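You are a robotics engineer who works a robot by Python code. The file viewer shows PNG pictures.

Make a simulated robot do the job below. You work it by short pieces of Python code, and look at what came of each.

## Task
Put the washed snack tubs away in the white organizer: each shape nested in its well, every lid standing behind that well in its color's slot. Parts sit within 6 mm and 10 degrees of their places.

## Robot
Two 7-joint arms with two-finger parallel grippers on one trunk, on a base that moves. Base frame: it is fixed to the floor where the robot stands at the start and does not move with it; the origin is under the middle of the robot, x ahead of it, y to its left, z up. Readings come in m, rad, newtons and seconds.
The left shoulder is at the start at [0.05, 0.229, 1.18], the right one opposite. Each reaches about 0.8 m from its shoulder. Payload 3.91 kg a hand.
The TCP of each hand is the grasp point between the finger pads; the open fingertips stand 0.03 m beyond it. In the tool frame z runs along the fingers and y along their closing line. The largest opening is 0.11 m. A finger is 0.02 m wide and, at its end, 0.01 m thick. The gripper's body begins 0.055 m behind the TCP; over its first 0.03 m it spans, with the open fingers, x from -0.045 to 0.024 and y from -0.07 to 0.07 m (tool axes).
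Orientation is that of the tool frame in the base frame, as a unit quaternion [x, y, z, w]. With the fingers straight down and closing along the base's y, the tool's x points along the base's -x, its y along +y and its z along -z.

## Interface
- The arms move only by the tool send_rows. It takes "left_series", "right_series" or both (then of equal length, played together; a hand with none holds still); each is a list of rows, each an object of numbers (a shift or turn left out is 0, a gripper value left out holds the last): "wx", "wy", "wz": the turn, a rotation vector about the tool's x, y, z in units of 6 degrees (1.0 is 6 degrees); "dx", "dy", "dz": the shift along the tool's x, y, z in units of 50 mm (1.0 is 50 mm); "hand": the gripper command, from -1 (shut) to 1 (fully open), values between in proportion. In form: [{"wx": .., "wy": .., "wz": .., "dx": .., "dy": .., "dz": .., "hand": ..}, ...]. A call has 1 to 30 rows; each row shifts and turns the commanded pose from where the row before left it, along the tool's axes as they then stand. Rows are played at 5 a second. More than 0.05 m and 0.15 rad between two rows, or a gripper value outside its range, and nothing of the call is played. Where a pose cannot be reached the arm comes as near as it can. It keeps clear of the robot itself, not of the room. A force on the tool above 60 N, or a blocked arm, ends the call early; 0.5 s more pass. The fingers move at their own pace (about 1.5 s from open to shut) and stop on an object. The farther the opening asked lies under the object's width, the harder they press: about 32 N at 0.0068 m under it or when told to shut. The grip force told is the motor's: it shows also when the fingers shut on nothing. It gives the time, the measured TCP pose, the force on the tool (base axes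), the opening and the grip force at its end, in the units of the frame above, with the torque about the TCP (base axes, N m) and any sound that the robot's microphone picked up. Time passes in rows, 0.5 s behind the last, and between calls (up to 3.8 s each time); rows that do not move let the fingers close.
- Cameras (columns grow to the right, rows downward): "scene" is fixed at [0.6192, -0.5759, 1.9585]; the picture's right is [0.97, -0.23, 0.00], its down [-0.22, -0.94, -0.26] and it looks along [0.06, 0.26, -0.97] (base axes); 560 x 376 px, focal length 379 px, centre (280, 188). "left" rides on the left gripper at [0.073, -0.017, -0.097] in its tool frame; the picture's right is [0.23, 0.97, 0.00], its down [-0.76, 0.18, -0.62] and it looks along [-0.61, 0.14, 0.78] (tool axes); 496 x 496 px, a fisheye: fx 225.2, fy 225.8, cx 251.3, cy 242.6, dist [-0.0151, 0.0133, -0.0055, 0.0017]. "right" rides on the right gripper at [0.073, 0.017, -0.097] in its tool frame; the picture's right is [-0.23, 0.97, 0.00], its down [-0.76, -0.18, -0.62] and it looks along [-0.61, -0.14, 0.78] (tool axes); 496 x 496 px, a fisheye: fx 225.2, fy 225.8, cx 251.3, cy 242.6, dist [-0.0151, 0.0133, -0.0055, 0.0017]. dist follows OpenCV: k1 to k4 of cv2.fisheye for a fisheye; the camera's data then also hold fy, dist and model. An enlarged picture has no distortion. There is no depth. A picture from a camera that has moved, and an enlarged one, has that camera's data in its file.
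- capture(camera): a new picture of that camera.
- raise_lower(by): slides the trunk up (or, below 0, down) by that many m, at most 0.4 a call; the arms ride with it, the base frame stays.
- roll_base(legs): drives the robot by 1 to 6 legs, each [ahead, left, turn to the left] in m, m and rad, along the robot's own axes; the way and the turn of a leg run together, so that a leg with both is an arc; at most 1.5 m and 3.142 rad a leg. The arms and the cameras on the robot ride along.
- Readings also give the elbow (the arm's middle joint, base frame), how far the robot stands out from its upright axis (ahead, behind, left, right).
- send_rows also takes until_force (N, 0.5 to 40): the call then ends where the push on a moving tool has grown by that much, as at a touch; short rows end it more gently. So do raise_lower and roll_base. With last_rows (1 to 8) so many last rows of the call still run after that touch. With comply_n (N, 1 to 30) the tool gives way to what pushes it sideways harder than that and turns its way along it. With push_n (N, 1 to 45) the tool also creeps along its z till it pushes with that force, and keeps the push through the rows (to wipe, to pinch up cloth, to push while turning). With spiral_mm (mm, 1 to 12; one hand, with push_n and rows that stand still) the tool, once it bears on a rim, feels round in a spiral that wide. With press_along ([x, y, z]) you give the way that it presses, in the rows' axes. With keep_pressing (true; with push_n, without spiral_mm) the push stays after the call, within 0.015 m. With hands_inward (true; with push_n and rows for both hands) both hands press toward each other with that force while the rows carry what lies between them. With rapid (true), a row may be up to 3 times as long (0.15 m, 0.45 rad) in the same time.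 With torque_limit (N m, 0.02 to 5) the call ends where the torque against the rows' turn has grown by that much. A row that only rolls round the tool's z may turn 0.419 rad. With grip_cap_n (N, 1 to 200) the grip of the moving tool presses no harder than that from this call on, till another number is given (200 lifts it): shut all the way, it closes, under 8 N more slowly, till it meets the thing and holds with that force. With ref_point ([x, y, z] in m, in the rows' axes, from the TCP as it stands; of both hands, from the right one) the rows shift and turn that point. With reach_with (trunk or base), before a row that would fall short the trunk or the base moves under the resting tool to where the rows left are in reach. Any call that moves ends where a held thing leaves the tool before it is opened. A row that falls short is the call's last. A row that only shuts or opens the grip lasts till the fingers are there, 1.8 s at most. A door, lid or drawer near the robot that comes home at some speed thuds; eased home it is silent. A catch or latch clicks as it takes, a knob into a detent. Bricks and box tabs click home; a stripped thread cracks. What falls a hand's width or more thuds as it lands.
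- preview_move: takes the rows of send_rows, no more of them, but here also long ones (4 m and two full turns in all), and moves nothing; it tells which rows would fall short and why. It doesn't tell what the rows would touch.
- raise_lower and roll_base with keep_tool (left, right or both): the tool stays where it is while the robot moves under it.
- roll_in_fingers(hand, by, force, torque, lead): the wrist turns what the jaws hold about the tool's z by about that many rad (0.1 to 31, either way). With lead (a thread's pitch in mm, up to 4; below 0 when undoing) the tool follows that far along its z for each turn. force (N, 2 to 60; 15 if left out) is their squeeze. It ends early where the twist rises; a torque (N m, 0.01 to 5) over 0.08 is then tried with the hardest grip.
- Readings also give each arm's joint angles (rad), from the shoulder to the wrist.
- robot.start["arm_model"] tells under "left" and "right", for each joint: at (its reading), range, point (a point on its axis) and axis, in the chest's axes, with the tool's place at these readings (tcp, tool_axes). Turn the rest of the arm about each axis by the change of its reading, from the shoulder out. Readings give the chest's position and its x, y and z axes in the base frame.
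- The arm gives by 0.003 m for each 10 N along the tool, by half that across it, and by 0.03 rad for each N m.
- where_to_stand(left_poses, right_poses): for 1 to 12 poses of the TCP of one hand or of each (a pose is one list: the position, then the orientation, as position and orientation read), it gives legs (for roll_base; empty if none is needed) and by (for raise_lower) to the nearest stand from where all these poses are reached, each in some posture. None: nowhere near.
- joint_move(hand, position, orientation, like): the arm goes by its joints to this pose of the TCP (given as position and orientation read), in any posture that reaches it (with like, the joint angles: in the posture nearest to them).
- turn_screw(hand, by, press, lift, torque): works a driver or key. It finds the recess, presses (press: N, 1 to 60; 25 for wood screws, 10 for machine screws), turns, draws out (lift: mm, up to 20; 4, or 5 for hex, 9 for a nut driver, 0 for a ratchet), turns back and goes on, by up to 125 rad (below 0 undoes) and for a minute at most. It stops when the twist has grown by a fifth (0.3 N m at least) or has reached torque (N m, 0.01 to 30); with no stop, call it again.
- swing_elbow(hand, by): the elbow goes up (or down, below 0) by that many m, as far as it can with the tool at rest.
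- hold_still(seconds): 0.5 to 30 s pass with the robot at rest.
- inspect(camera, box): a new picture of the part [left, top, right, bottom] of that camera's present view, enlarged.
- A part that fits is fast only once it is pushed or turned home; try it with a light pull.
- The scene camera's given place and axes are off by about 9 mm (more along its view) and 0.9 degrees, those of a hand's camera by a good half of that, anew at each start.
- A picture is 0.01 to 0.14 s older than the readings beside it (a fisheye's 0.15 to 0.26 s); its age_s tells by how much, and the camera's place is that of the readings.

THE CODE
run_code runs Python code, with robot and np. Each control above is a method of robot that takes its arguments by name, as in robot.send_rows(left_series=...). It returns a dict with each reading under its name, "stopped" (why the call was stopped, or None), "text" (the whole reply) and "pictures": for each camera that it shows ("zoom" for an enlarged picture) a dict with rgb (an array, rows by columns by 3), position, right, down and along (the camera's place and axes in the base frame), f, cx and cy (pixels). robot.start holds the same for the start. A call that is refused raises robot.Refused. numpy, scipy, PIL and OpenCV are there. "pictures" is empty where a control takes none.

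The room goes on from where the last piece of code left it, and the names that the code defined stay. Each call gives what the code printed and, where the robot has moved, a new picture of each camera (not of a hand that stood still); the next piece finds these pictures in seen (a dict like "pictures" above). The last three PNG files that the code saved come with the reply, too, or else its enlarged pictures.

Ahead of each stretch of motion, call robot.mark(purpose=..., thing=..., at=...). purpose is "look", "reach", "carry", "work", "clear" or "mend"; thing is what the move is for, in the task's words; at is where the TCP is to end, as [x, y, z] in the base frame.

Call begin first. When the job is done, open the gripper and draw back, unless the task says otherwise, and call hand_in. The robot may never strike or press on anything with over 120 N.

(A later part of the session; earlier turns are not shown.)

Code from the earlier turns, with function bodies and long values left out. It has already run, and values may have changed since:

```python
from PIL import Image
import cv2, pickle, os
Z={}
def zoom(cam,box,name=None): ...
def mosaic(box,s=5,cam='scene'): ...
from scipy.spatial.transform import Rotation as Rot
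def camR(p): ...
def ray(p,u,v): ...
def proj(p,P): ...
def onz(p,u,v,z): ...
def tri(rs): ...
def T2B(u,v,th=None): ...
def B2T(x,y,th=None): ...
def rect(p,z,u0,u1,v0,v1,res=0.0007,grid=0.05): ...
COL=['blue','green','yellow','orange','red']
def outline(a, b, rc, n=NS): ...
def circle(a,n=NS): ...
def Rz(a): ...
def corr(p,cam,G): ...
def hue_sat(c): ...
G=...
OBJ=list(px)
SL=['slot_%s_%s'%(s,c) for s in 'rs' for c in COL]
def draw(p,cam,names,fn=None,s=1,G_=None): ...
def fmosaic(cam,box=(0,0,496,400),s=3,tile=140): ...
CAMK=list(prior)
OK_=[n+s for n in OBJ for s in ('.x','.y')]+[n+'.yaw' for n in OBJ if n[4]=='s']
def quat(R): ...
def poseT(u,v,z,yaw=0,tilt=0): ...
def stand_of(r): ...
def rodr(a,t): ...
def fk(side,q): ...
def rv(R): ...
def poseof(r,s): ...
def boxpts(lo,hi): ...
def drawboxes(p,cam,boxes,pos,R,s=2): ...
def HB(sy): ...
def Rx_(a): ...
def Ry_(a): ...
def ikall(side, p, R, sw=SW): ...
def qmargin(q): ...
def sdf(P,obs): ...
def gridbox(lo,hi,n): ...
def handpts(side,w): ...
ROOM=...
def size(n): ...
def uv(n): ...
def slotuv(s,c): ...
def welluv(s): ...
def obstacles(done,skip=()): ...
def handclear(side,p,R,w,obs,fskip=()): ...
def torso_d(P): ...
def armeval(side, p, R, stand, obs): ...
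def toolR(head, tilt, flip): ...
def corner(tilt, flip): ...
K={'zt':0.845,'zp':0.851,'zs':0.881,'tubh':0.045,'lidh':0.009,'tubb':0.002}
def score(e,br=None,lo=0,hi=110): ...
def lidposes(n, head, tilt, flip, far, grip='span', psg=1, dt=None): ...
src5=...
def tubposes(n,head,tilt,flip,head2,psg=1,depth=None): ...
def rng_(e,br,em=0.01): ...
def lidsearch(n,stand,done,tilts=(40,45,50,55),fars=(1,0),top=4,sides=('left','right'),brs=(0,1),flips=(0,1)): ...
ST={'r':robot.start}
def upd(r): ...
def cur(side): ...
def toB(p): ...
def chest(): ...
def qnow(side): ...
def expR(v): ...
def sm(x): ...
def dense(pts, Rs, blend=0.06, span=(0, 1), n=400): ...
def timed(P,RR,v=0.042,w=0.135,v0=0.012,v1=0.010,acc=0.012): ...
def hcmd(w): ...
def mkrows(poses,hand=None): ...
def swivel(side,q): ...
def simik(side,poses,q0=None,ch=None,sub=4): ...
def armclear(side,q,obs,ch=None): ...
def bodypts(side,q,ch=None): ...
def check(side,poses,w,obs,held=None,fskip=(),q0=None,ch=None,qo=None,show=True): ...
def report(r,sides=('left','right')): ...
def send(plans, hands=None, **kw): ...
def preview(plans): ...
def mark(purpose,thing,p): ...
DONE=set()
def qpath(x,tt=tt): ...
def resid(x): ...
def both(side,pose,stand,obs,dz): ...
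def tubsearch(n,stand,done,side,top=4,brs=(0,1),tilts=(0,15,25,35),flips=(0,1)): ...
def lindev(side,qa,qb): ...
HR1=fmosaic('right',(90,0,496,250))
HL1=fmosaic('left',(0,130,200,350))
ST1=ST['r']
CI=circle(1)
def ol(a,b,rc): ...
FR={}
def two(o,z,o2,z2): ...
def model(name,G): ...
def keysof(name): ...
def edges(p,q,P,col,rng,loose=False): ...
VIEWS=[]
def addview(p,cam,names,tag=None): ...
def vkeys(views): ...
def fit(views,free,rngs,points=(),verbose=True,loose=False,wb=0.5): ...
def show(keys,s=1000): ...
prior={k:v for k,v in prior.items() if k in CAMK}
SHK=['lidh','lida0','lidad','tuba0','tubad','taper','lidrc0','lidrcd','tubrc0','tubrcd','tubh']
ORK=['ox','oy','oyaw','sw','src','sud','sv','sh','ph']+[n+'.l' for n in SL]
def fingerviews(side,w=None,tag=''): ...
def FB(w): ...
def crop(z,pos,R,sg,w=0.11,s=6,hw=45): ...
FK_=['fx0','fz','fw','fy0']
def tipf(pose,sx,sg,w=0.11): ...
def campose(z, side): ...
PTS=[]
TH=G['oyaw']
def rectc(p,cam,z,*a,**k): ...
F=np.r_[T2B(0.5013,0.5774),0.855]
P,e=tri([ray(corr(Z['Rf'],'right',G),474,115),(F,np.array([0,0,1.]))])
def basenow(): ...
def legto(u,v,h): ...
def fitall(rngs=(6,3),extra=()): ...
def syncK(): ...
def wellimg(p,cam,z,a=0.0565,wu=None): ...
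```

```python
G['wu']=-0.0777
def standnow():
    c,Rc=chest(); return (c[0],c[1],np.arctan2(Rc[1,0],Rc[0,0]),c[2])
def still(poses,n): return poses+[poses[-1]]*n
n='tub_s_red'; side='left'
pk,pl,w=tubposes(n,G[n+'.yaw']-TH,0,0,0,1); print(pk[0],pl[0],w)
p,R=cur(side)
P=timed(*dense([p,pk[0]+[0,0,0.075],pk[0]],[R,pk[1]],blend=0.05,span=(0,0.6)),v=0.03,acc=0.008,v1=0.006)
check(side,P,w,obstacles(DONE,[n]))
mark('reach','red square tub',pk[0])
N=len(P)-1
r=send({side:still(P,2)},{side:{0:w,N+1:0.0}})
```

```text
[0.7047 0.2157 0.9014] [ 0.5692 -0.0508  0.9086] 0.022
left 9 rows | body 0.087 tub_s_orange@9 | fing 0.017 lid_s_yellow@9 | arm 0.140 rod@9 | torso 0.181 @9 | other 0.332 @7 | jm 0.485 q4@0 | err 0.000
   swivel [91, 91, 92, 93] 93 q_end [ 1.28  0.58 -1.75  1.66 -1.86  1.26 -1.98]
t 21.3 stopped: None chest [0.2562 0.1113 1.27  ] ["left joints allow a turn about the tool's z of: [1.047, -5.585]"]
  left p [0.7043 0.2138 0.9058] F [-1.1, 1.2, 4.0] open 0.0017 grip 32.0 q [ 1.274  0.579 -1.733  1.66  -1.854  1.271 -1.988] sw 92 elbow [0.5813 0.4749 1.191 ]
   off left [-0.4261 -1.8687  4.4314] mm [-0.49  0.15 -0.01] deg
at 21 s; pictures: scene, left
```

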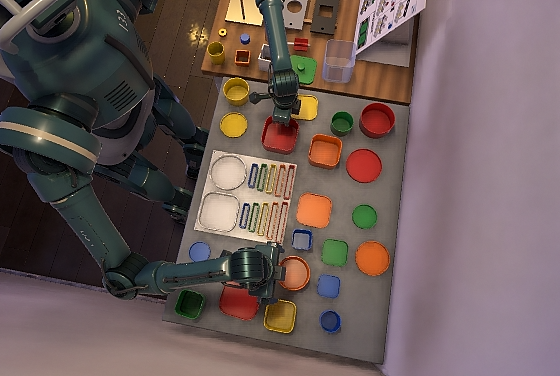

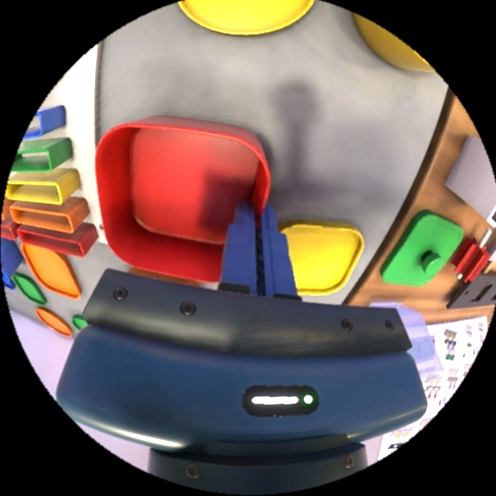

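```python
src8=r'''
COR={}
MOUNT={}
def cur(side):
    if side in COR and COR[side][0]==ST['r'][side+'_position']: p,R=COR[side][1]
    else: p,R=poseof(ST['r'],side)
    return Rz(-TH)@p,Rz(-TH)@R
def statics(skip=()): return [n for n in OBJ if n not in DONE and n not in skip]+SL
def setfr(name,pT,RT,sp=0.003,sr=0.04):
    FR[name]=(toB(pT),Rz(TH)@RT); ks=[]
    for k in ('.x','.y','.z','.rx','.ry','.rz'):
        G[name+k]=0.; prior[name+k]=(0,sr if 'r' in k else sp); ks.append(name+k)
    if name.split('_')[1]=='r': ks.remove(name+'.rz')
    return ks
def getfr(name):
    p,R=FR[name]; return Rz(-TH)@(p+R@np.array([G[name+k] for k in ('.x','.y','.z')])),Rz(-TH)@R@expR(np.array([G[name+k] for k in ('.rx','.ry','.rz')]))
def toolfromview(p,side):
    Rm,tm=MOUNT[side]; R=camR(p)@Rm.T; pos=np.array(p['position'])-R@tm; v=p['view']
    E=expR(np.array([G[v+'.r%d'%i] for i in range(3)])); t=np.array([G[v+'.t%d'%i] for i in range(3)]); c=np.array(p['position'])
    return c+t+E@(pos-c),E@R
HELD={}
def look(side,held=None,extra=(),skip=(),rngs=(14,7,3),box=(0,0,496,310),fn='d.png',freeobj=(),keep=True,loose=False):
    p=fmosaic(side,box); names=statics(list(skip)+([held] if held else []))+list(extra)
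    v=addview(p,side,names)
    for k in vkeys([v]): prior[k]=(0,0.0008 if '.t' in k else 0.002)
    fk_=[n+s for n in freeobj for s in (('.x','.y','.yaw') if n[4]=='s' else ('.x','.y'))]
    fit([v],vkeys([v])+fk_,(8,4,3),verbose=True)
    COR[side]=(ST['r'][side+'_position'],toolfromview(p,side)); pt,Rt=cur(side); pr,Rr=poseof(ST['r'],side)
    print('  tool',pt,'vs reading',(pt-Rz(-TH)@pr)*1000,'mm',np.degrees(rv(Rt@(Rz(-TH)@Rr).T)).round(2),'deg')
    if held:
        hn=held+'_'+p['view']; po,Ro=HELD[side]; ks=setfr(hn,pt+Rt@po,Rt@Ro)
        fit([(p,side,[hn])],ks,rngs,verbose=True,loose=loose); P,Rr_=getfr(hn); HELD[side]=(Rt.T@(P-pt),Rt.T@Rr_)
        print('  held: change',np.array([G[hn+k] for k in ('.x','.y','.z')])*1000,'mm',np.degrees([G[hn+k] for k in ('.rx','.ry','.rz')]).round(2),'deg; sd',np.array([fit.sd[k] for k in ks]).round(4)*1000,'\n  at',P,'normal',Rr_[:,2],'xaxis',Rr_[:,0])
        names=names+[hn]
    if fn: draw(p,side,names,fn)
    if not keep: VIEWS.pop()
    return p
def objpose(n): return np.r_[uv(n),K['zt']],Rz(G[n+'.yaw']-TH if n[4]=='s' else 0)
def grab(side,n,pose=None):
    p,R=pose or cur(side); P,Ro=objpose(n); HELD[side]=(R.T@(P-p),R.T@Ro)
def heldpts(side,n):
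    a,rc=size(n); o=(CI*a if n[4]=='r' else ol(a,a,rc))[::3]; po,Ro=HELD[side]
    return two(o,K[n[:3]+'h'],o,0)@Ro.T+po
def toolfor(side,P,Ro):
    po,Rh=HELD[side]; R=Ro@Rh.T; return P-R@po,R
'''
exec(src8); open('lib8.py','w').write(src8)
for s in ('left','right'):
    ms=[]
    for r_,p in [(robot.start,robot.start['pictures'][s]),(ST1,HL1 if s=='left' else HR1),(ST['r'],robot.capture(camera=s)['pictures'][s])]:
        pos,R=poseof(r_,s); ms.append((R.T@camR(p),R.T@(p['position']-pos))); print(s,ms[-1][1],Rot.from_matrix(ms[-1][0]).as_rotvec())
    MOUNT[s]=(Rot.from_matrix([m[0] for m in ms]).mean().as_matrix(),np.mean([m[1] for m in ms],0))
n='tub_s_red'; side='left'; grab(side,n)
look(side,held=n);
```

```text
left [ 0.0714 -0.0156 -0.0967] [-0.5677 -0.4492  1.2902]
left [ 0.0724 -0.0176 -0.0969] [-0.5675 -0.4505  1.2879]
left [ 0.0728 -0.0144 -0.097 ] [-0.5694 -0.4496  1.2894]
right [ 0.073   0.0175 -0.0971] [-0.4789 -0.6053  1.725 ]
right [ 0.0734  0.017  -0.097 ] [-0.478  -0.5991  1.7232]
right [ 0.0725  0.0159 -0.0969] [-0.4771 -0.5997  1.7259]
v11(l) n240 0.31px; 
  tool [0.7075 0.2151 0.9049] vs reading [ 3.158   1.2483 -0.9089] mm [ 0.28 -0.06  0.02] deg
v11(l) n37 0.19px; 
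  held: change [-2.7523 -0.2501  1.4216] mm [ 0.53 -0.4   0.22] deg; sd [0.2 0.2 0.2 4.7 5.7 7.3] 
  at [0.7029 0.1665 0.8506] normal [-0.0085 -0.0139  0.9999] xaxis [ 0.9991 -0.041   0.0079]
at 21 s; pictures: d.png
```

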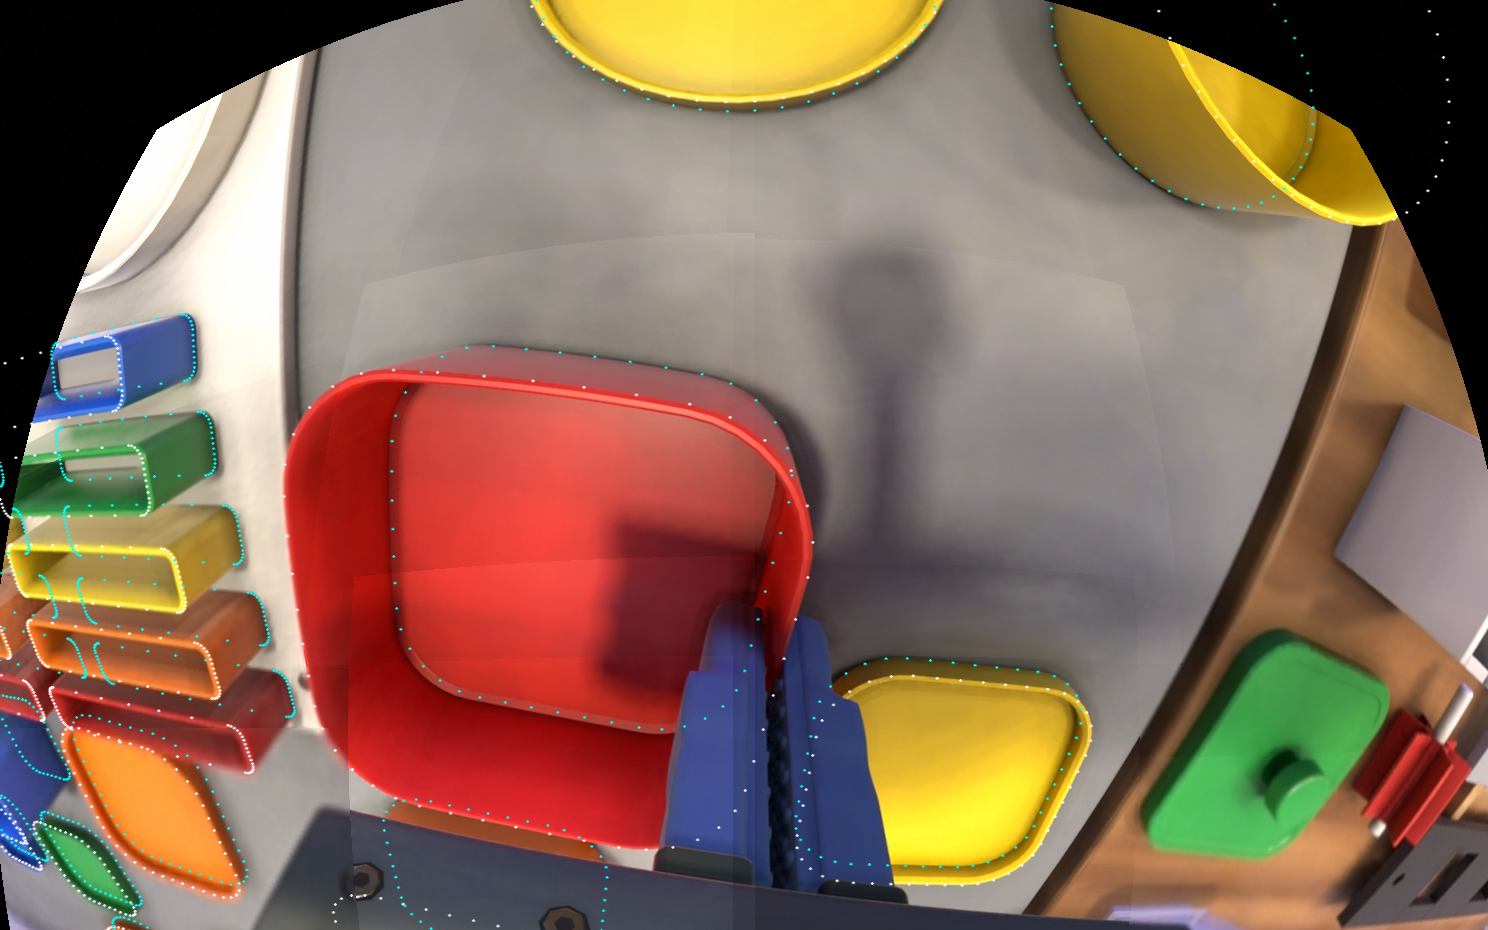

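```python
My=np.diag([1.,-1,1]); Mx=np.diag([-1.,1,1])
Rm=Rot.from_matrix([MOUNT['left'][0],My@MOUNT['right'][0]@Mx]).mean().as_matrix(); print(Rm)
al=Rm[:,2]; ri=np.cross(al,[0,0,1.]); ri/=np.linalg.norm(ri); Rm=np.c_[ri,np.cross(al,ri),al]; print(Rm)
MOUNT['left']=(Rm,np.array([0.073,-0.017,-0.097])); MOUNT['right']=(My@Rm@Mx,np.array([0.073,0.017,-0.097]))
COR[side]=(ST['r'][side+'_position'],toolfromview(VIEWS[-1][0],side)); pt,Rt=cur(side); P_,R_=getfr(n+'_v11'); HELD[side]=(Rt.T@(P_-pt),Rt.T@R_); print(pt)
Ro=Rz(G['oyaw']-TH); tp,tR=toolfor(side,np.r_[welluv('s'),K['zp']+0.028],Ro)
P=timed(*dense([pt,pt+[0,0,0.065],tp+[0,0,0.035],tp],[Rt,tR],blend=[0.05,0.035],span=(0.15,0.85)),v=0.036,acc=0.008,v0=0.008,v1=0.006)
check(side,P,0.002,obstacles(DONE,[n]),held=heldpts(side,n))
if preview({side:P})=='every row is in reach':
    mark('carry','red square tub',tp-[0,0,0.028])
    r=send({side:still(P,1)})
    look(side,held=n)
```

```text
[[ 0.2269 -0.762  -0.6065]
 [ 0.9739  0.1773  0.1415]
 [-0.0003 -0.6228  0.7824]]
[[ 0.2272 -0.7619 -0.6065]
 [ 0.9738  0.1778  0.1415]
 [-0.     -0.6228  0.7824]]
[0.7084 0.2162 0.9048]
left 14 rows | body 0.087 tub_s_orange@0 | fing 0.023 lid_s_yellow@0 | arm 0.141 rod@0 | torso 0.099 @14 | other 0.119 @12 | jm 0.231 q2@14 | err 0.000
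   held -1 7 23 38 32 31 32 33 34 34 35 35 27 18 16
   swivel [92, 91, 88, 84, 82] 82 q_end [ 1.26 -0.17 -1.73  1.45 -1.86  1.42 -1.42]
  preview: every row is in reach
t 24.5 stopped: None chest [0.2564 0.1112 1.2698] ["left joints allow a turn about the tool's z of: [1.571, -4.887]"]
  left p [ 0.571  -0.0528  0.9357] F [-0.2, -0.4, -0.8] open 0.0016 grip 32.5 q [ 1.262 -0.187 -1.744  1.442 -1.857  1.412 -1.41 ] sw 83 elbow [0.5986 0.2423 1.1753]
   off left [-2.0328 -2.0582 -3.3411] mm [ 0.18 -0.19  0.2 ] deg
v12(l) n386 0.38px; 
  tool [ 0.573  -0.0528  0.9382] vs reading [ 1.9421 -0.029   2.471 ] mm [ 0.28 -0.02  0.11] deg
v12(l) n30 0.18px; 
  held: change [ 0.0352  0.7918 -1.3211] mm [ 1.57  0.15 -0.17] deg; sd [ 0.2  0.5  0.5 11.9  4.7  6.6] 
  at [ 0.5696 -0.1022  0.883 ] normal [-0.001  -0.0355  0.9994] xaxis [1.     0.0022 0.0011]
at 25 s; pictures: scene, left, d.png
```

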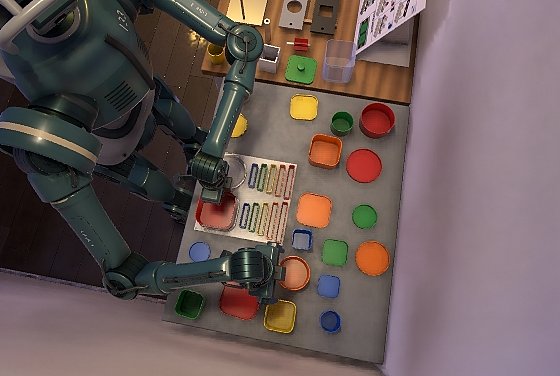

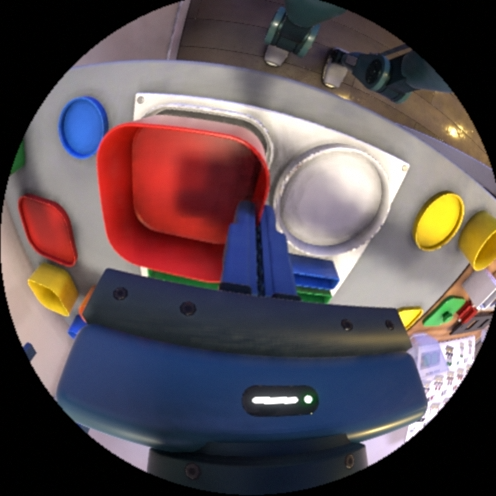

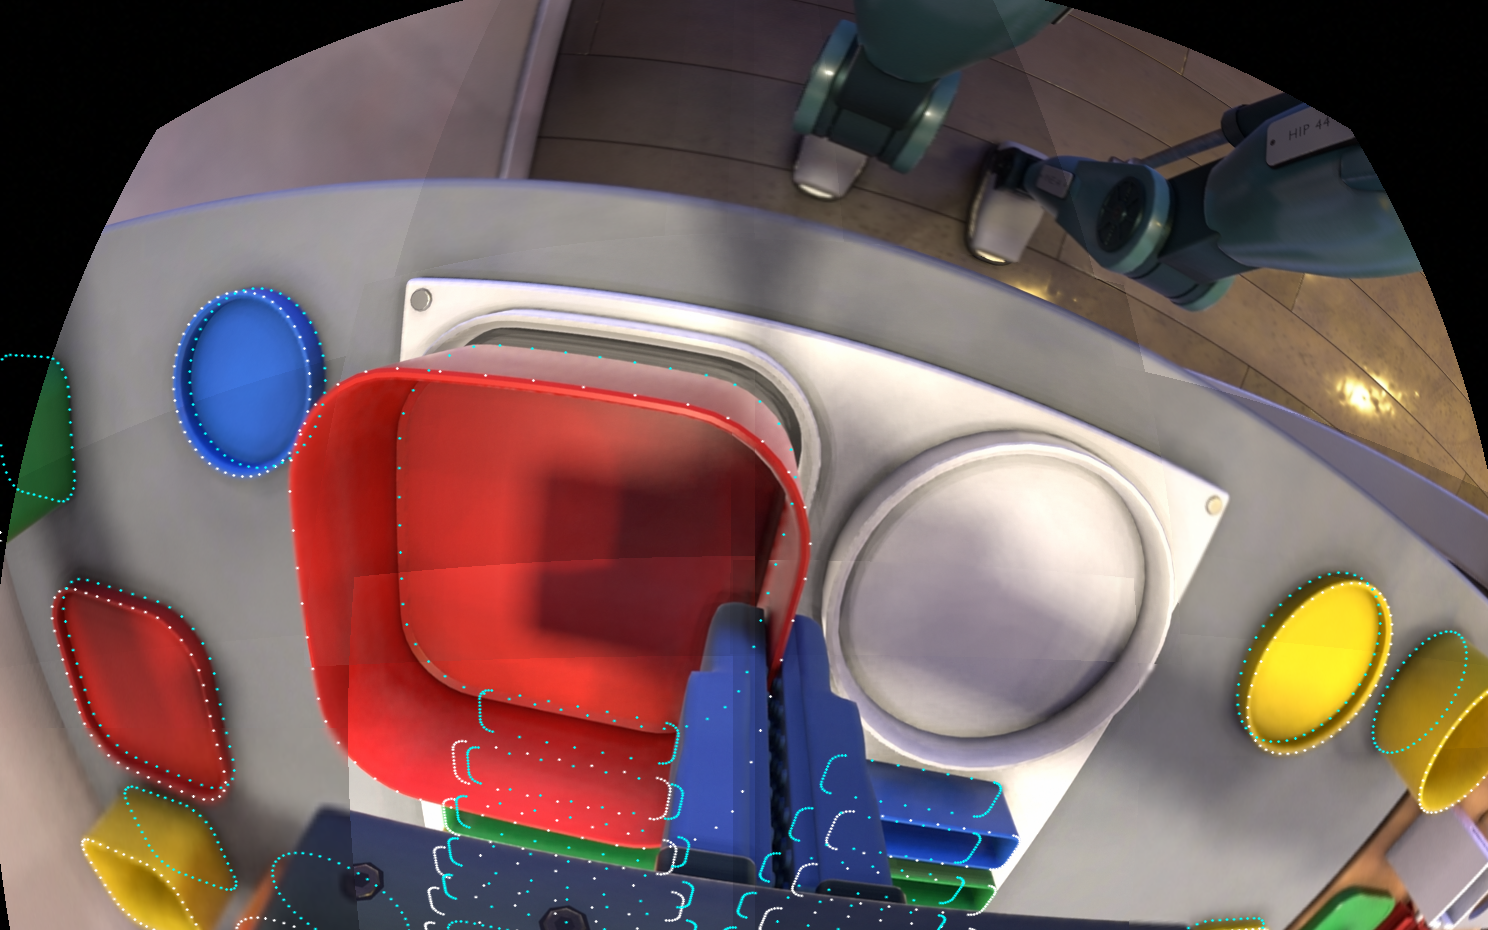

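```python
def descend(side,tp,tR,fast=0.005,over=0.003,slow=0.0012,force=3.0,hands=None,dirv=(0,0,1.)):
    p,R=cur(side); up=np.array(dirv); h=(p-tp)@up
    mid=tp+up*max(h*0.55,fast+0.001)
    P=timed(*dense([p,mid,tp+up*fast],[R,tR],blend=0.01,span=(0,0.5),n=100),v=0.005,w=0.02,v0=0.005,v1=0.004,acc=0.003)
    k=int(np.ceil((fast+over)/slow)); P+=[(tp+up*(fast-(fast+over)*(i+1)/k),tR) for i in range(k)]
    r=send({side:P},hands,until_force=force); print('   to target (reading)',(cur(side)[0]-tp)*1000); return r
tp,tR=toolfor(side,np.r_[welluv('s'),K['zp']],Ro)
r=descend(side,tp,tR)
look(side,held=n);
```

```text
t 27.1 stopped: stopped in row 10 (left hand): the force on the tool changed by as much as was asked; the commanded pose now lies on the row's line, as far along as the tool got chest [0.2564 0.1113 1.2698] ["left joints allow a turn about the tool's z of: [1.571, -4.887]", "stopped in row 10 (left hand): the force on the tool changed by as much as was asked; the commanded pose now lies on the row's line, as far along as the tool got"]
  left p [ 0.5696 -0.0489  0.9117] F [-0.1, 0.7, 0.8] open 0.0016 grip 32.2 q [ 1.22  -0.154 -1.777  1.449 -1.904  1.337 -1.415] sw 83 elbow [0.5975 0.256  1.1609]
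   off left [-3.1192  1.1002  3.713 ] mm [-0.59 -0.04  0.05] deg
   to target (reading) [-3.1192  1.1002  0.713 ]
v13(l) n301 0.38px; 
  tool [ 0.5727 -0.0485  0.9118] vs reading [3.0792 0.3968 0.1204] mm [0.25 0.18 0.  ] deg
v13(l) n37 0.19px; 
  held: change [0.0437 0.0776 0.0779] mm [ 0.14 -0.02 -0.01] deg; sd [ 0.2  0.5  0.5 11.7  4.8  6.1] 
  at [ 0.5691 -0.1001  0.8588] normal [0.0021 0.0035 1.    ] xaxis [ 1.      0.0004 -0.0022]
at 27 s; pictures: scene, left, d.png
```

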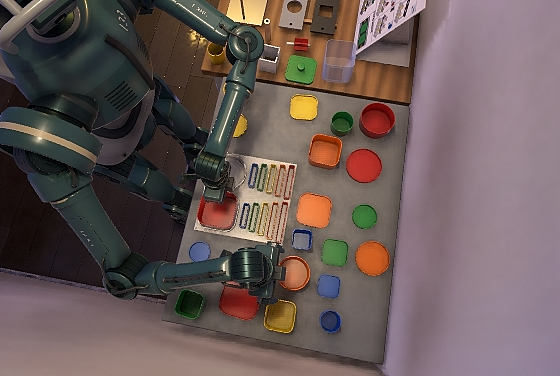

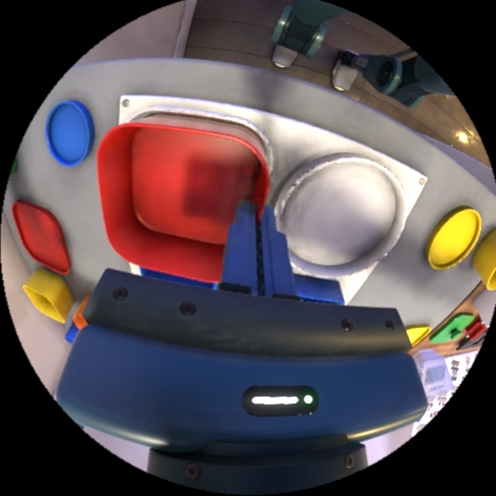

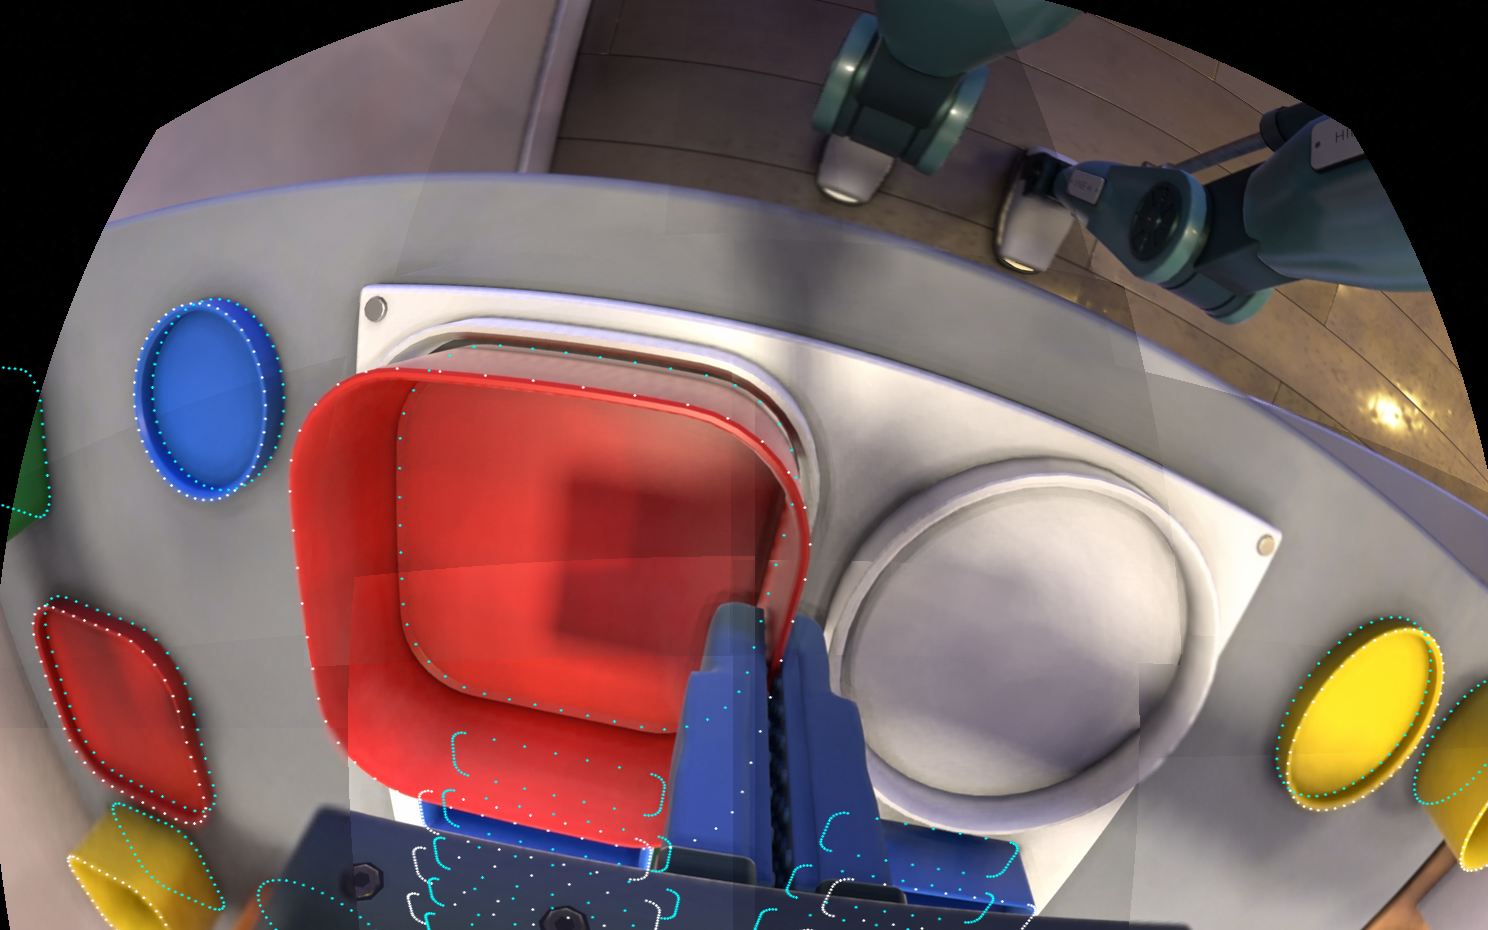

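```python
src9=r'''
PLACED={}
def placed(n,P,R):
    DONE.add(n); setfr(n+'_p',P,R); PLACED[n]=n+'_p'
def tubplan(n,head,tilt,flip,head2,psg=1,depth=None):
    if depth is None: depth=0.024 if n.endswith('red') else (0.0075 if tilt==0 else 0.010)
    h=np.radians(head)
    if n[4]=='s': y=G[n+'.yaw']-TH; h=y+np.round((h-y)/(np.pi/2))*np.pi/2
    pk,pl,w=tubposes(n,h,np.radians(tilt),flip,np.radians(head2),psg,depth)
    return dict(n=n,pk=pk,pl=pl,w=w,depth=depth,args=(head,tilt,flip,head2,psg,depth))
def transit(side,tp,tR,up=0.05,down=0.03,zmin=None,span=(0.1,0.9),via=None,Rs=(),start=None,blend=None,**kw):
    p,R=start or cur(side); a=p+[0,0,up]; b=tp+[0,0,down]
    if zmin: a[2]=max(a[2],zmin); b[2]=max(b[2],zmin)
    pts=[p,a]+([] if via is None else [np.array(v,float) for v in via])+[b,tp]
    if down==0 and not (zmin and b[2]>tp[2]): pts.pop(-2)
    if up==0 and not (zmin and a[2]>p[2]): pts.pop(1)
    kw={**dict(v=0.04,acc=0.009,v0=0.008,v1=0.007),**kw}
    return timed(*dense(pts,[R,*Rs,tR],blend=blend or 0.05,span=span),**kw)
def release(P,w,wnext=None,at=4):
    h={0:w}
    if wnext is not None: h[at]=wnext
    return [P[0]]+P,h
'''
exec(src9); open('lib9.py','w').write(src9)
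def statics(skip=()): return [n for n in OBJ if n not in DONE and n not in skip]+SL
P_,R_=getfr(n+'_v13'); placed(n,np.r_[P_[:2],K['zp']],Rz(0))
for o in tubsearch('tub_s_orange',standnow(),DONE,'left',10,(1,),tilts=(0,10,20)): print('   ',*o)
```

```text
44.7 left tilt 10 flip 1 1 -93 -90 br 1 (15, 135) (45, 100) 45 78 0.069 0.027
    39.7 left tilt 20 flip 1 1 -93 -90 br 1 (5, 135) (20, 120) 48 87 0.057 0.027
    36.3 left tilt 10 flip 1 1 -3 -90 br 1 (30, 135) (45, 100) 55 78 0.077 0.007
    31.3 left tilt 20 flip 1 1 -3 -90 br 1 (40, 135) (20, 120) 68 87 0.078 0.008
    27.3 left tilt 10 flip 1 1 87 -90 br 1 (35, 135) (45, 100) 31 78 0.088 0.026
    4.7 left tilt 20 flip 0 1 -93 -90 br 1 (5, 135) (95, 120) 48 87 0.068 0.027
    -3.7 left tilt 20 flip 0 1 -3 -90 br 1 (40, 135) (95, 120) 68 87 0.078 0.008
at 27 s; pictures: none, as the robot has not moved
```

```python
src5=src5.replace("if tilt>0: A=A+t*(0.45*depth*(np.tan(tilt)-1/np.tan(tilt))/2 if tilt>0.6 else -0.004)",
"""if tilt>0:
        fw_=depth/np.tan(tilt) if depth<0.02*np.sin(tilt) else 0.02*np.cos(tilt)-(depth-0.02*np.sin(tilt))*np.tan(tilt)
        A=A-t*(fw_-depth*np.tan(tilt))/2""")
_ts=tubsearch; exec(src5); open('lib5.py','w').write(src5); tubsearch=_ts
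n='tub_s_orange'; side='left'; T=tubplan(n,-93,10,1,-90,depth=0.009); print(T['pk'][0],T['pl'][0],T['w'])
P=transit(side,T['pk'][0]+[0,0,0.035],T['pk'][1],up=0.06,down=0.0,zmin=0.975,span=(0.12,0.9))
check(side,P,0.03,obstacles(DONE,['tub_s_red']))
if preview({side:P})=='every row is in reach':
    mark('clear','red square tub',cur(side)[0]+[0,0,0.05])
    P2,h=release(P,0.018,T['w'],5)
    mark('reach','orange square tub',T['pk'][0])
    r=send({side:still(P2,1)},{side:h})
    look(side,freeobj=[n]); print(uv(n))
```

```text
[0.8468 0.1402 0.9176] [ 0.5692 -0.0975  0.9359] 0.10755742635909815
left 18 rows | body 0.085 slot_s_blue@0 | fing 0.011 well_r@0 | arm 0.159 sheet@17 | torso 0.099 @0 | other 0.125 @3 | jm 0.247 q2@0 | err 0.000
   swivel [82, 83, 82, 81, 80, 79, 79] 79 q_end [ 1.28  0.19 -1.45  0.88 -1.69  1.33 -0.9 ]
  preview: every row is in reach
t 31.6 stopped: None chest [0.2565 0.1113 1.2698] ["left joints allow a turn about the tool's z of: [2.094, -3.84]"]
  left p [0.8459 0.1388 0.9526] F [-0.4, -0.3, -0.6] open 0.1069 grip 0.2 q [ 1.285  0.19  -1.461  0.88  -1.682  1.326 -0.901] sw 80 elbow [0.6178 0.3624 1.1845]
   off left [-0.9071 -1.3776 -0.0493] mm [-0.03  0.19 -0.34] deg
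v14(l) n583 0.56px; 
  tool [0.8478 0.1406 0.9561] vs reading [1.9148 1.8346 3.5094] mm [-0.11  0.09  0.2 ] deg
[0.8466 0.1358]
at 32 s; pictures: scene, left, d.png
```

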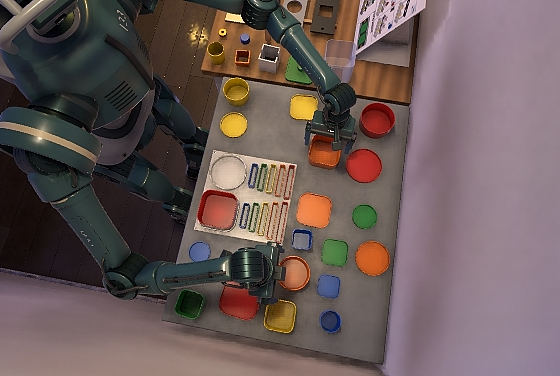

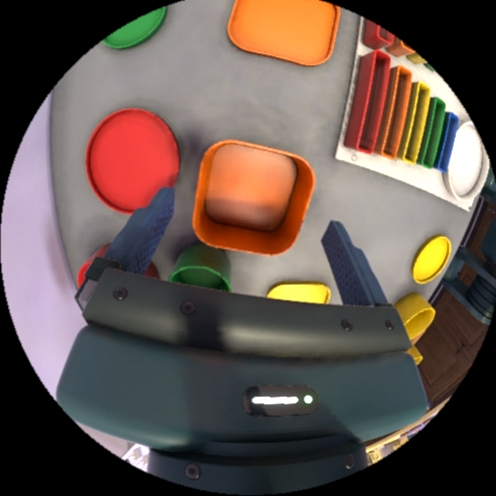

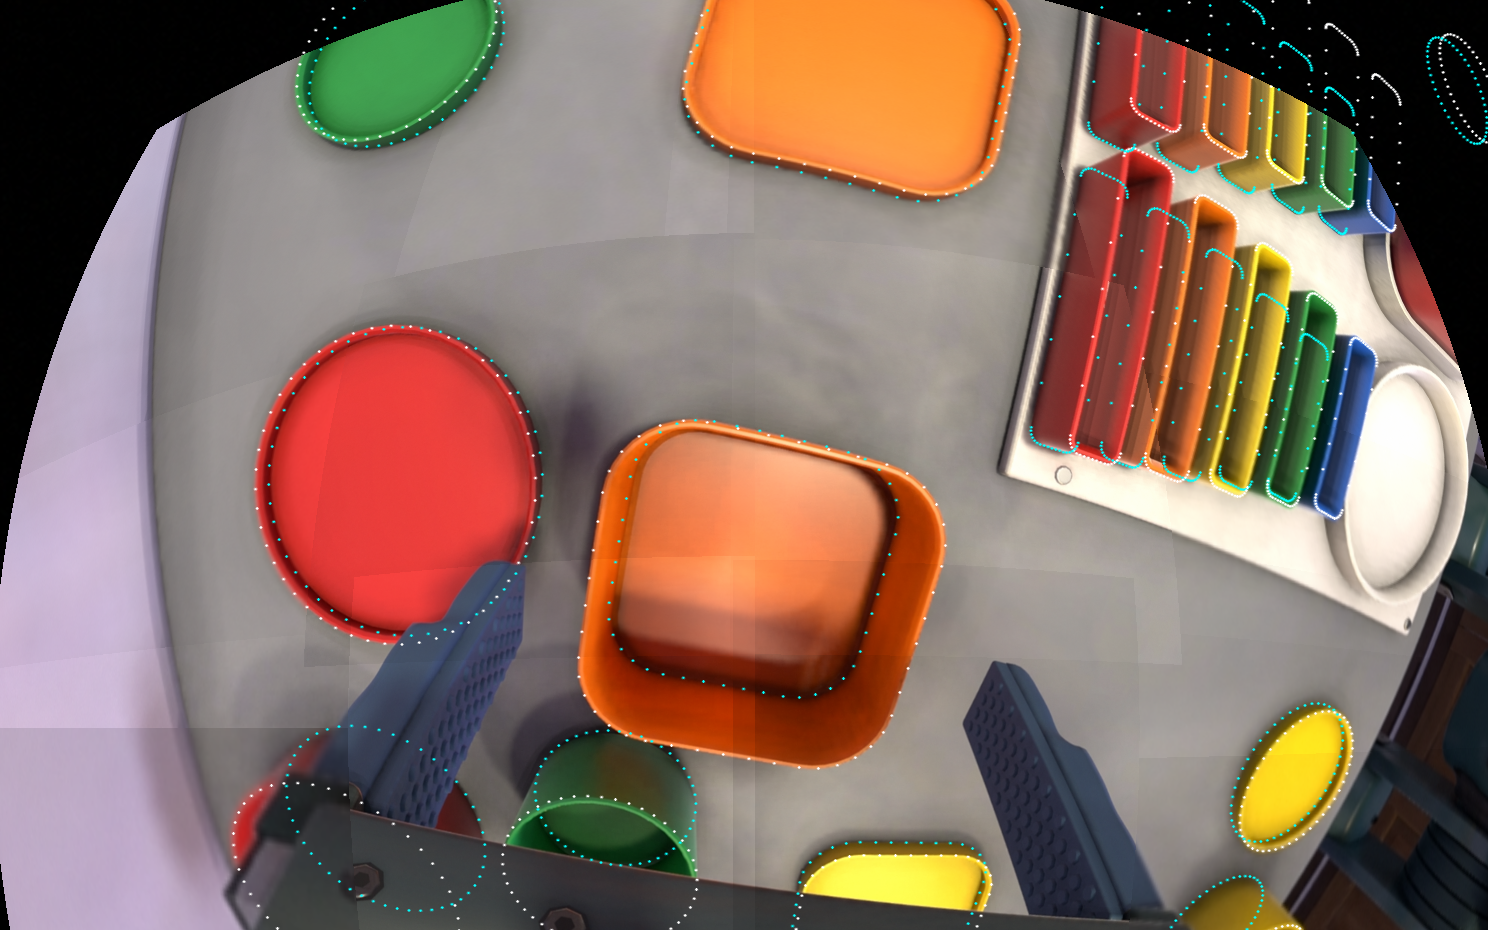

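```python
for k in vkeys(VIEWS): prior[k]=(0,0.0009 if '.t' in k else 0.002)
fitall((4,3))
show(SHK+['zt']);show(ORK[:9]);show(CAMK+FK_)
for v in VIEWS[1:]: print(v[0]['view'],v[1],np.array([G[k] for k in vkeys([v])])[[0,2,4,1,3,5]].round(4)*1000)
def fkpose(r,side):
    c=np.array(r['chest position']); Rc=np.array(r['chest axes']).T; p,R,_,_=fk(side,np.array(r[side+'_joint angles'])); return c+Rc@p,Rc@R
p=VIEWS[-1][0]; Rm,tm=MOUNT['left']; Rr=camR(p)@Rm.T
print('reading',ST['r']['left_position'],'from cam data',p['position']-Rr@tm,'fk',fkpose(ST['r'],'left')[0],'BA',toolfromview(p,'left')[0])
```

```text
v0(s) n1745 0.55px; v1(l) n722 0.33px; v2(r) n219 0.23px; v3(r) n840 0.43px; v4(l) n238 0.76px; v5(r) n1075 0.30px; v6(l) n280 0.35px; v7(r) n895 0.25px; v8(l) n808 0.29px; v9(r) n965 0.27px; v10(l) n1012 0.26px; v11(l) n241 0.33px; v12(l) n394 0.29px; v13(l) n303 0.26px; v14(l) n593 0.32px; 
lidh=8.52(0.09) lida0=30.70(0.05) lidad=6.04(0.02) tuba0=27.68(0.07) tubad=6.02(0.02) taper=1.62(0.07) lidrc0=16.20(0.34) lidrcd=3.24(0.11) tubrc0=12.40(0.41) tubrcd=3.34(0.15) tubh=44.73(0.11) zt=851.06(0.89)
ox=580.10(0.55) oy=-287.00(0.31) oyaw=-398.87(1.07) sw=9.25(0.07) src=4.68(0.23) sud=27.51(0.04) sv=62.13(0.08) sh=34.49(0.12) ph=6.93(0.17)
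scene.t0=0.61(1.35) scene.r0=-2.10(0.96) scene.t1=-4.65(1.16) scene.r1=-11.56(1.11) scene.t2=-3.25(1.11) scene.r2=-12.27(0.91) left.t0=-1.85(0.30) left.r0=1.87(0.80) left.t1=-2.63(0.65) left.r1=-0.74(0.84) left.t2=-4.78(0.76) left.r2=3.35(0.97) right.t0=-2.67(0.32) right.r0=-4.05(0.97) right.t1=-0.05(0.68) right.r1=3.06(1.12) right.t2=-4.02(0.74) right.r2=-9.23(1.00) fx0=-0.54(0.62) fz=29.58(0.76) fw=9.58(0.21) fy0=0.45(0.27)
v1 left [-0.6  0.3 -0.2 -1.2 -0.4 -0.7]
v2 right [ 0.4  0.4 -0.7 -1.1  2.5 -0.3]
v3 right [-1.1 -0.8  0.1  2.2  3.4 -0.7]
v4 left [-0.2  0.9 -1.1 -0.7 -2.   0.3]
v5 right [ 0.2 -0.3 -1.1 -1.4 -4.3 -0.4]
v6 left [-0.9 -0.2 -0.5  0.1 -1.  -0. ]
v7 right [-1.2  1.2 -0.2  0.5 -0.   1.7]
v8 left [-0.7  0.3  0.2 -1.4  1.5 -2.9]
v9 right [-0.3  0.   0.4 -0.4 -1.   0.1]
v10 left [-1.8  0.2  0.4 -0.9 -2.5 -1.6]
v11 left [ 1.7 -1.7 -1.4  2.1 -2.8  0.3]
v12 left [ 2.4 -0.9  1.9  1.5  2.   2.4]
v13 left [ 1.1  0.2 -0.2  1.   1.2  0.6]
v14 left [ 0.8  0.2  2.4 -1.2  0.9  0.5]
reading [0.8335, -0.2003, 0.9526] from cam data [ 0.8338 -0.1996  0.9536] fk [ 0.8328 -0.2009  0.9521] BA [ 0.8345 -0.1995  0.9559]
at 32 s; pictures: none, as the robot has not moved
```

```python
src10=r'''
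NAME=lambda n:'%s %s %s'%(n.split('_')[2],{'r':'round','s':'square'}[n[4]],n[:3])
def recor(side):
    p=[v[0] for v in VIEWS if v[1]==side][-1]; COR[side]=(ST['r'][side+'_position'],toolfromview(p,side))
def assume(side,pose): COR[side]=(ST['r'][side+'_position'],(toB(pose[0]),Rz(TH)@pose[1]))
def grasp(side,T,grip=0.0,**kw):
    n=T['n']; T.update(tubplan(n,*T['args'])); tp,tR=T['pk']; p,R=cur(side)
    P=timed(*dense([p,tp+[0,0,0.55*(p[2]-tp[2])],tp],[R,tR],blend=0.015,span=(0,0.5),n=100),v=0.014,acc=0.004,v0=0.005,v1=0.004)
    mark('reach',NAME(n),tp); N=len(P)-1
    r=send({side:still(P,2)},{side:{N+1:grip}},**kw)
    assume(side,T['pk']); grab(side,n); return r
def outer_rim(n):
    i=COL.index(n.split('_')[2]); return K['zp']+K['tubh']+(3-i)*K['tubb']
def carry_tub(side,T,lift=0.07,via=None,Rs=(),go=True,span=(0.12,0.88),clear=0.016,**kw):
    n=T['n']; Q=Rz(np.radians(T['args'][3]))@Rz(-np.arctan2(*(toolR(0,0,0)@np.zeros(3)+np.array([0,1,0]))[:2])*0) 
    Rn=T['pl'][1]@HELD[side][1]; yaw=np.arctan2(Rn[1,0],Rn[0,0])
    if n[4]=='s': yaw=np.round(yaw/(np.pi/2))*np.pi/2+G['oyaw']-TH
    T['Ro']=Rz(yaw); z=K['zp']+0.028 if n.endswith('red') else outer_rim(n)+clear
    tp,tR=toolfor(side,np.r_[welluv(n[4]),z],T['Ro'])
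    p,R=cur(side)
    P=transit(side,tp,tR,up=lift,down=max(0.012,p[2]+lift-tp[2]),via=via,Rs=Rs,span=span,**kw)
    q,rec=check(side,P,ST['r'][side+'_opening'],obstacles(DONE,[n]),held=heldpts(side,n))
    if preview({side:P})!='every row is in reach' or not go: return None
    mark('carry',NAME(n),toolfor(side,np.r_[welluv(n[4]),K['zp']+0.01],T['Ro'])[0])
    r=send({side:still(P,1)}); return r
def lowest(side,R):
    f,b=handpts(side,ST['r'][side+'_opening']); return (f@R.T)[:,2].min()
def nest(side,T,gap=0.0015,xy=None):
    n=T['n']; tp,tR=toolfor(side,np.r_[welluv(n[4]) if xy is None else xy,K['zp']],T['Ro'])
    ztub=K['zp']+(4-COL.index(n.split('_')[2]))*K['tubb']; z0=tp[2]
    tp[2]=max(outer_rim(n)+gap-lowest(side,tR),z0+ztub-K['zp']); print('  drop left %.1f mm'%((tp[2]-z0-(ztub-K['zp']))*1000))
    r=descend(side,tp,tR,fast=0.003,over=0.0,slow=0.0015,force=3.0); assume(side,(tp,tR)) if not r['stopped'] else None
    return r
def letgo(side,n,w,**kw):
    p,R=cur(side); mark('clear',NAME(n),p)
    r=robot.send_rows(**{side+'_series':[{'hand':hcmd(w)}]},**kw); report(r,[side]); assume(side,(p,R)); return r
def goto(side,T,hover=0.035,go=True,at=3,**kw):
    kw={**dict(up=0.05,down=0.0,zmin=0.98,span=(0.1,0.9)),**kw}
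    P=transit(side,T['pk'][0]+[0,0,hover],T['pk'][1],**kw)
    check(side,P,T['w'],obstacles(DONE))
    if preview({side:P})!='every row is in reach' or not go: return None
    mark('reach',NAME(T['n']),T['pk'][0])
    return send({side:still(P,1)},{side:{at:T['w']}})
'''
exec(src10); open('lib10.py','w').write(src10)
syncK(); recor(side)
r=grasp(side,T)
if r['left_opening']>0.085:
    r=carry_tub(side,T)
    if r: look(side,held=n)
```

```text
t 34.1 stopped: None chest [0.2565 0.1113 1.2698] ["left joints allow a turn about the tool's z of: [1.92, -4.014]"]
  left p [0.8449 0.1376 0.9151] F [0.4, -0.1, -0.3] open 0.091 grip 32.2 q [ 1.23   0.159 -1.478  0.812 -1.703  1.255 -0.935] sw 80 elbow [0.6139 0.3508 1.1669]
   off left [-0.704  -1.7904 -3.2409] mm [-0.01 -0.37 -0.02] deg
left 15 rows | body 0.070 tub_r_green@0 | fing 0.033 lid_r_red@0 | arm 0.161 sheet@2 | torso 0.093 @15 | other 0.061 @15 | jm 0.184 q2@15 | err 0.000
   held 0 8 23 27 39 37 38 39 40 39 25 26 27 26 22 16
   swivel [80, 80, 80, 79, 77, 76] 76 q_end [ 1.26 -0.22 -1.6   1.46 -1.91  1.4   0.16]
  preview: every row is in reach
t 37.5 stopped: None chest [0.2558 0.1127 1.2693] ["left joints allow a turn about the tool's z of: [3.142, -3.142]"]
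  left p [ 0.5665 -0.0991  0.9816] F [0.4, -0.5, 0.0] open 0.091 grip 31.9 q [ 1.248 -0.223 -1.6    1.447 -1.918  1.405  0.162] sw 76 elbow [0.5946 0.2296 1.1732]
   off left [-1.7776 -1.4528 -4.6737] mm [ 0.1  -0.18  0.03] deg
v15(l) n457 0.39px; 
  tool [ 0.5676 -0.0978  0.9832] vs reading [1.0816 1.3031 1.6064] mm [ 0.09  0.08 -0.1 ] deg
v15(l) n54 0.45px; 
  held: change [0.769  0.0838 3.1875] mm [-1.26 -0.52  0.17] deg; sd [0.2 0.3 0.2 7.6 6.  5.1] 
  at [ 0.5685 -0.1014  0.9191] normal [-0.0108  0.0185  0.9998] xaxis [0.9999 0.0013 0.0108]
at 38 s; pictures: scene, left, d.png
```

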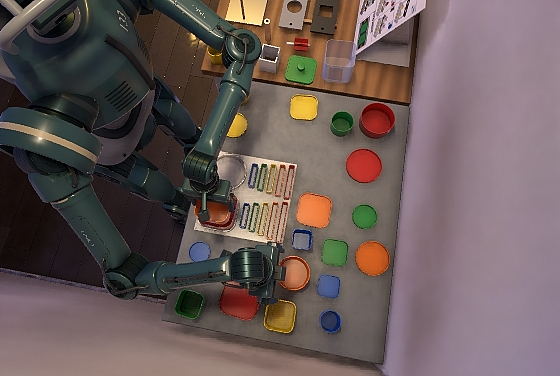

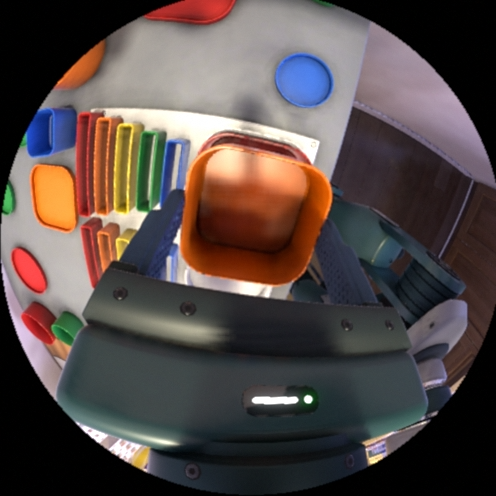

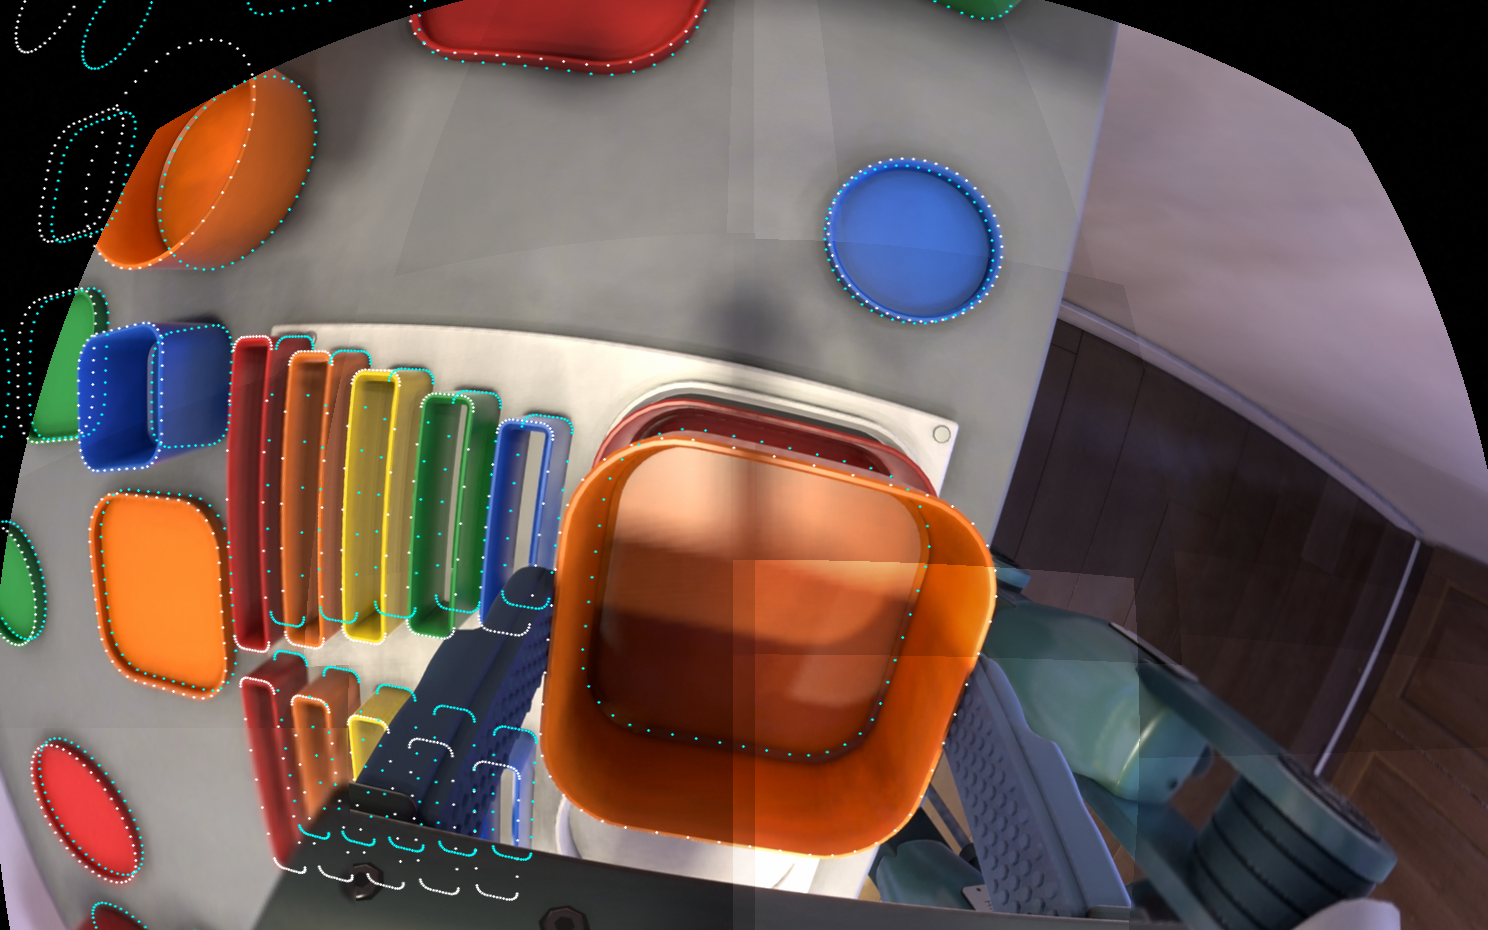

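```python
Gs=dict(G)
v14=[v for v in VIEWS if v[0]['view']=='v14'][0]
for nm in ['tub_s_orange','lid_r_red','lid_s_orange','lid_r_yellow']:
    ks=setfr(nm+'_t',*objpose(nm),sp=0.005,sr=0.001); fit([(v14[0],'left',[nm+'_t'])],ks,(6,3),verbose=False); print(nm,[round(G[k]*1000,1) for k in ks[:3]],[round(fit.sd[k]*1000,2) for k in ks[:3]])
v15=VIEWS[-1]; pt,Rt=cur('left')
for sr in (0.001,0.04):
    ks=setfr('tub_s_orange_t',pt+Rt@HELD['left'][0],Rz(0),sp=0.005,sr=sr); fit([(v15[0],'left',['tub_s_orange_t'])],ks,(8,4,3),verbose=True); print(getfr('tub_s_orange_t')[0],[round(G[k]*1000,1) for k in ks])
z=zoom('left',[160,135,350,300]); z['view']='v15'
pos,R=COR['left'][1]
im=drawboxes(z,'left',FB(0.091+0.0009),pos,R,s=2.5); q=corr(z,'left',G)
for x,y in proj(q,model('tub_s_orange_v15',G))*2.5: cv2.circle(im,(int(x),int(y)),2,(255,255,255),-1)
Image.fromarray(im).save('d.png')
```

```text
tub_s_orange [np.float64(0.0), np.float64(-0.1), np.float64(0.1)] [np.float64(0.08), np.float64(0.09), np.float64(0.18)]
lid_r_red [np.float64(0.2), np.float64(0.0), np.float64(-0.3)] [np.float64(0.31), np.float64(0.12), np.float64(0.4)]
lid_s_orange [np.float64(-0.1), np.float64(0.4), np.float64(0.5)] [np.float64(0.12), np.float64(0.26), np.float64(0.41)]
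lid_r_yellow [np.float64(0.7), np.float64(-0.1), np.float64(0.5)] [np.float64(1.55), np.float64(0.4), np.float64(0.97)]
v15(l) n56 0.60px; 
[ 0.5681 -0.1007  0.9189] [np.float64(-0.4), np.float64(0.6), np.float64(-0.2), np.float64(-0.1), np.float64(-0.0), np.float64(0.0)]
v15(l) n54 0.43px; 
[ 0.5685 -0.1014  0.9192] [np.float64(-0.0), np.float64(-0.1), np.float64(0.1), np.float64(-20.0), np.float64(-10.6), np.float64(1.6)]
at 38 s; pictures: d.png
```

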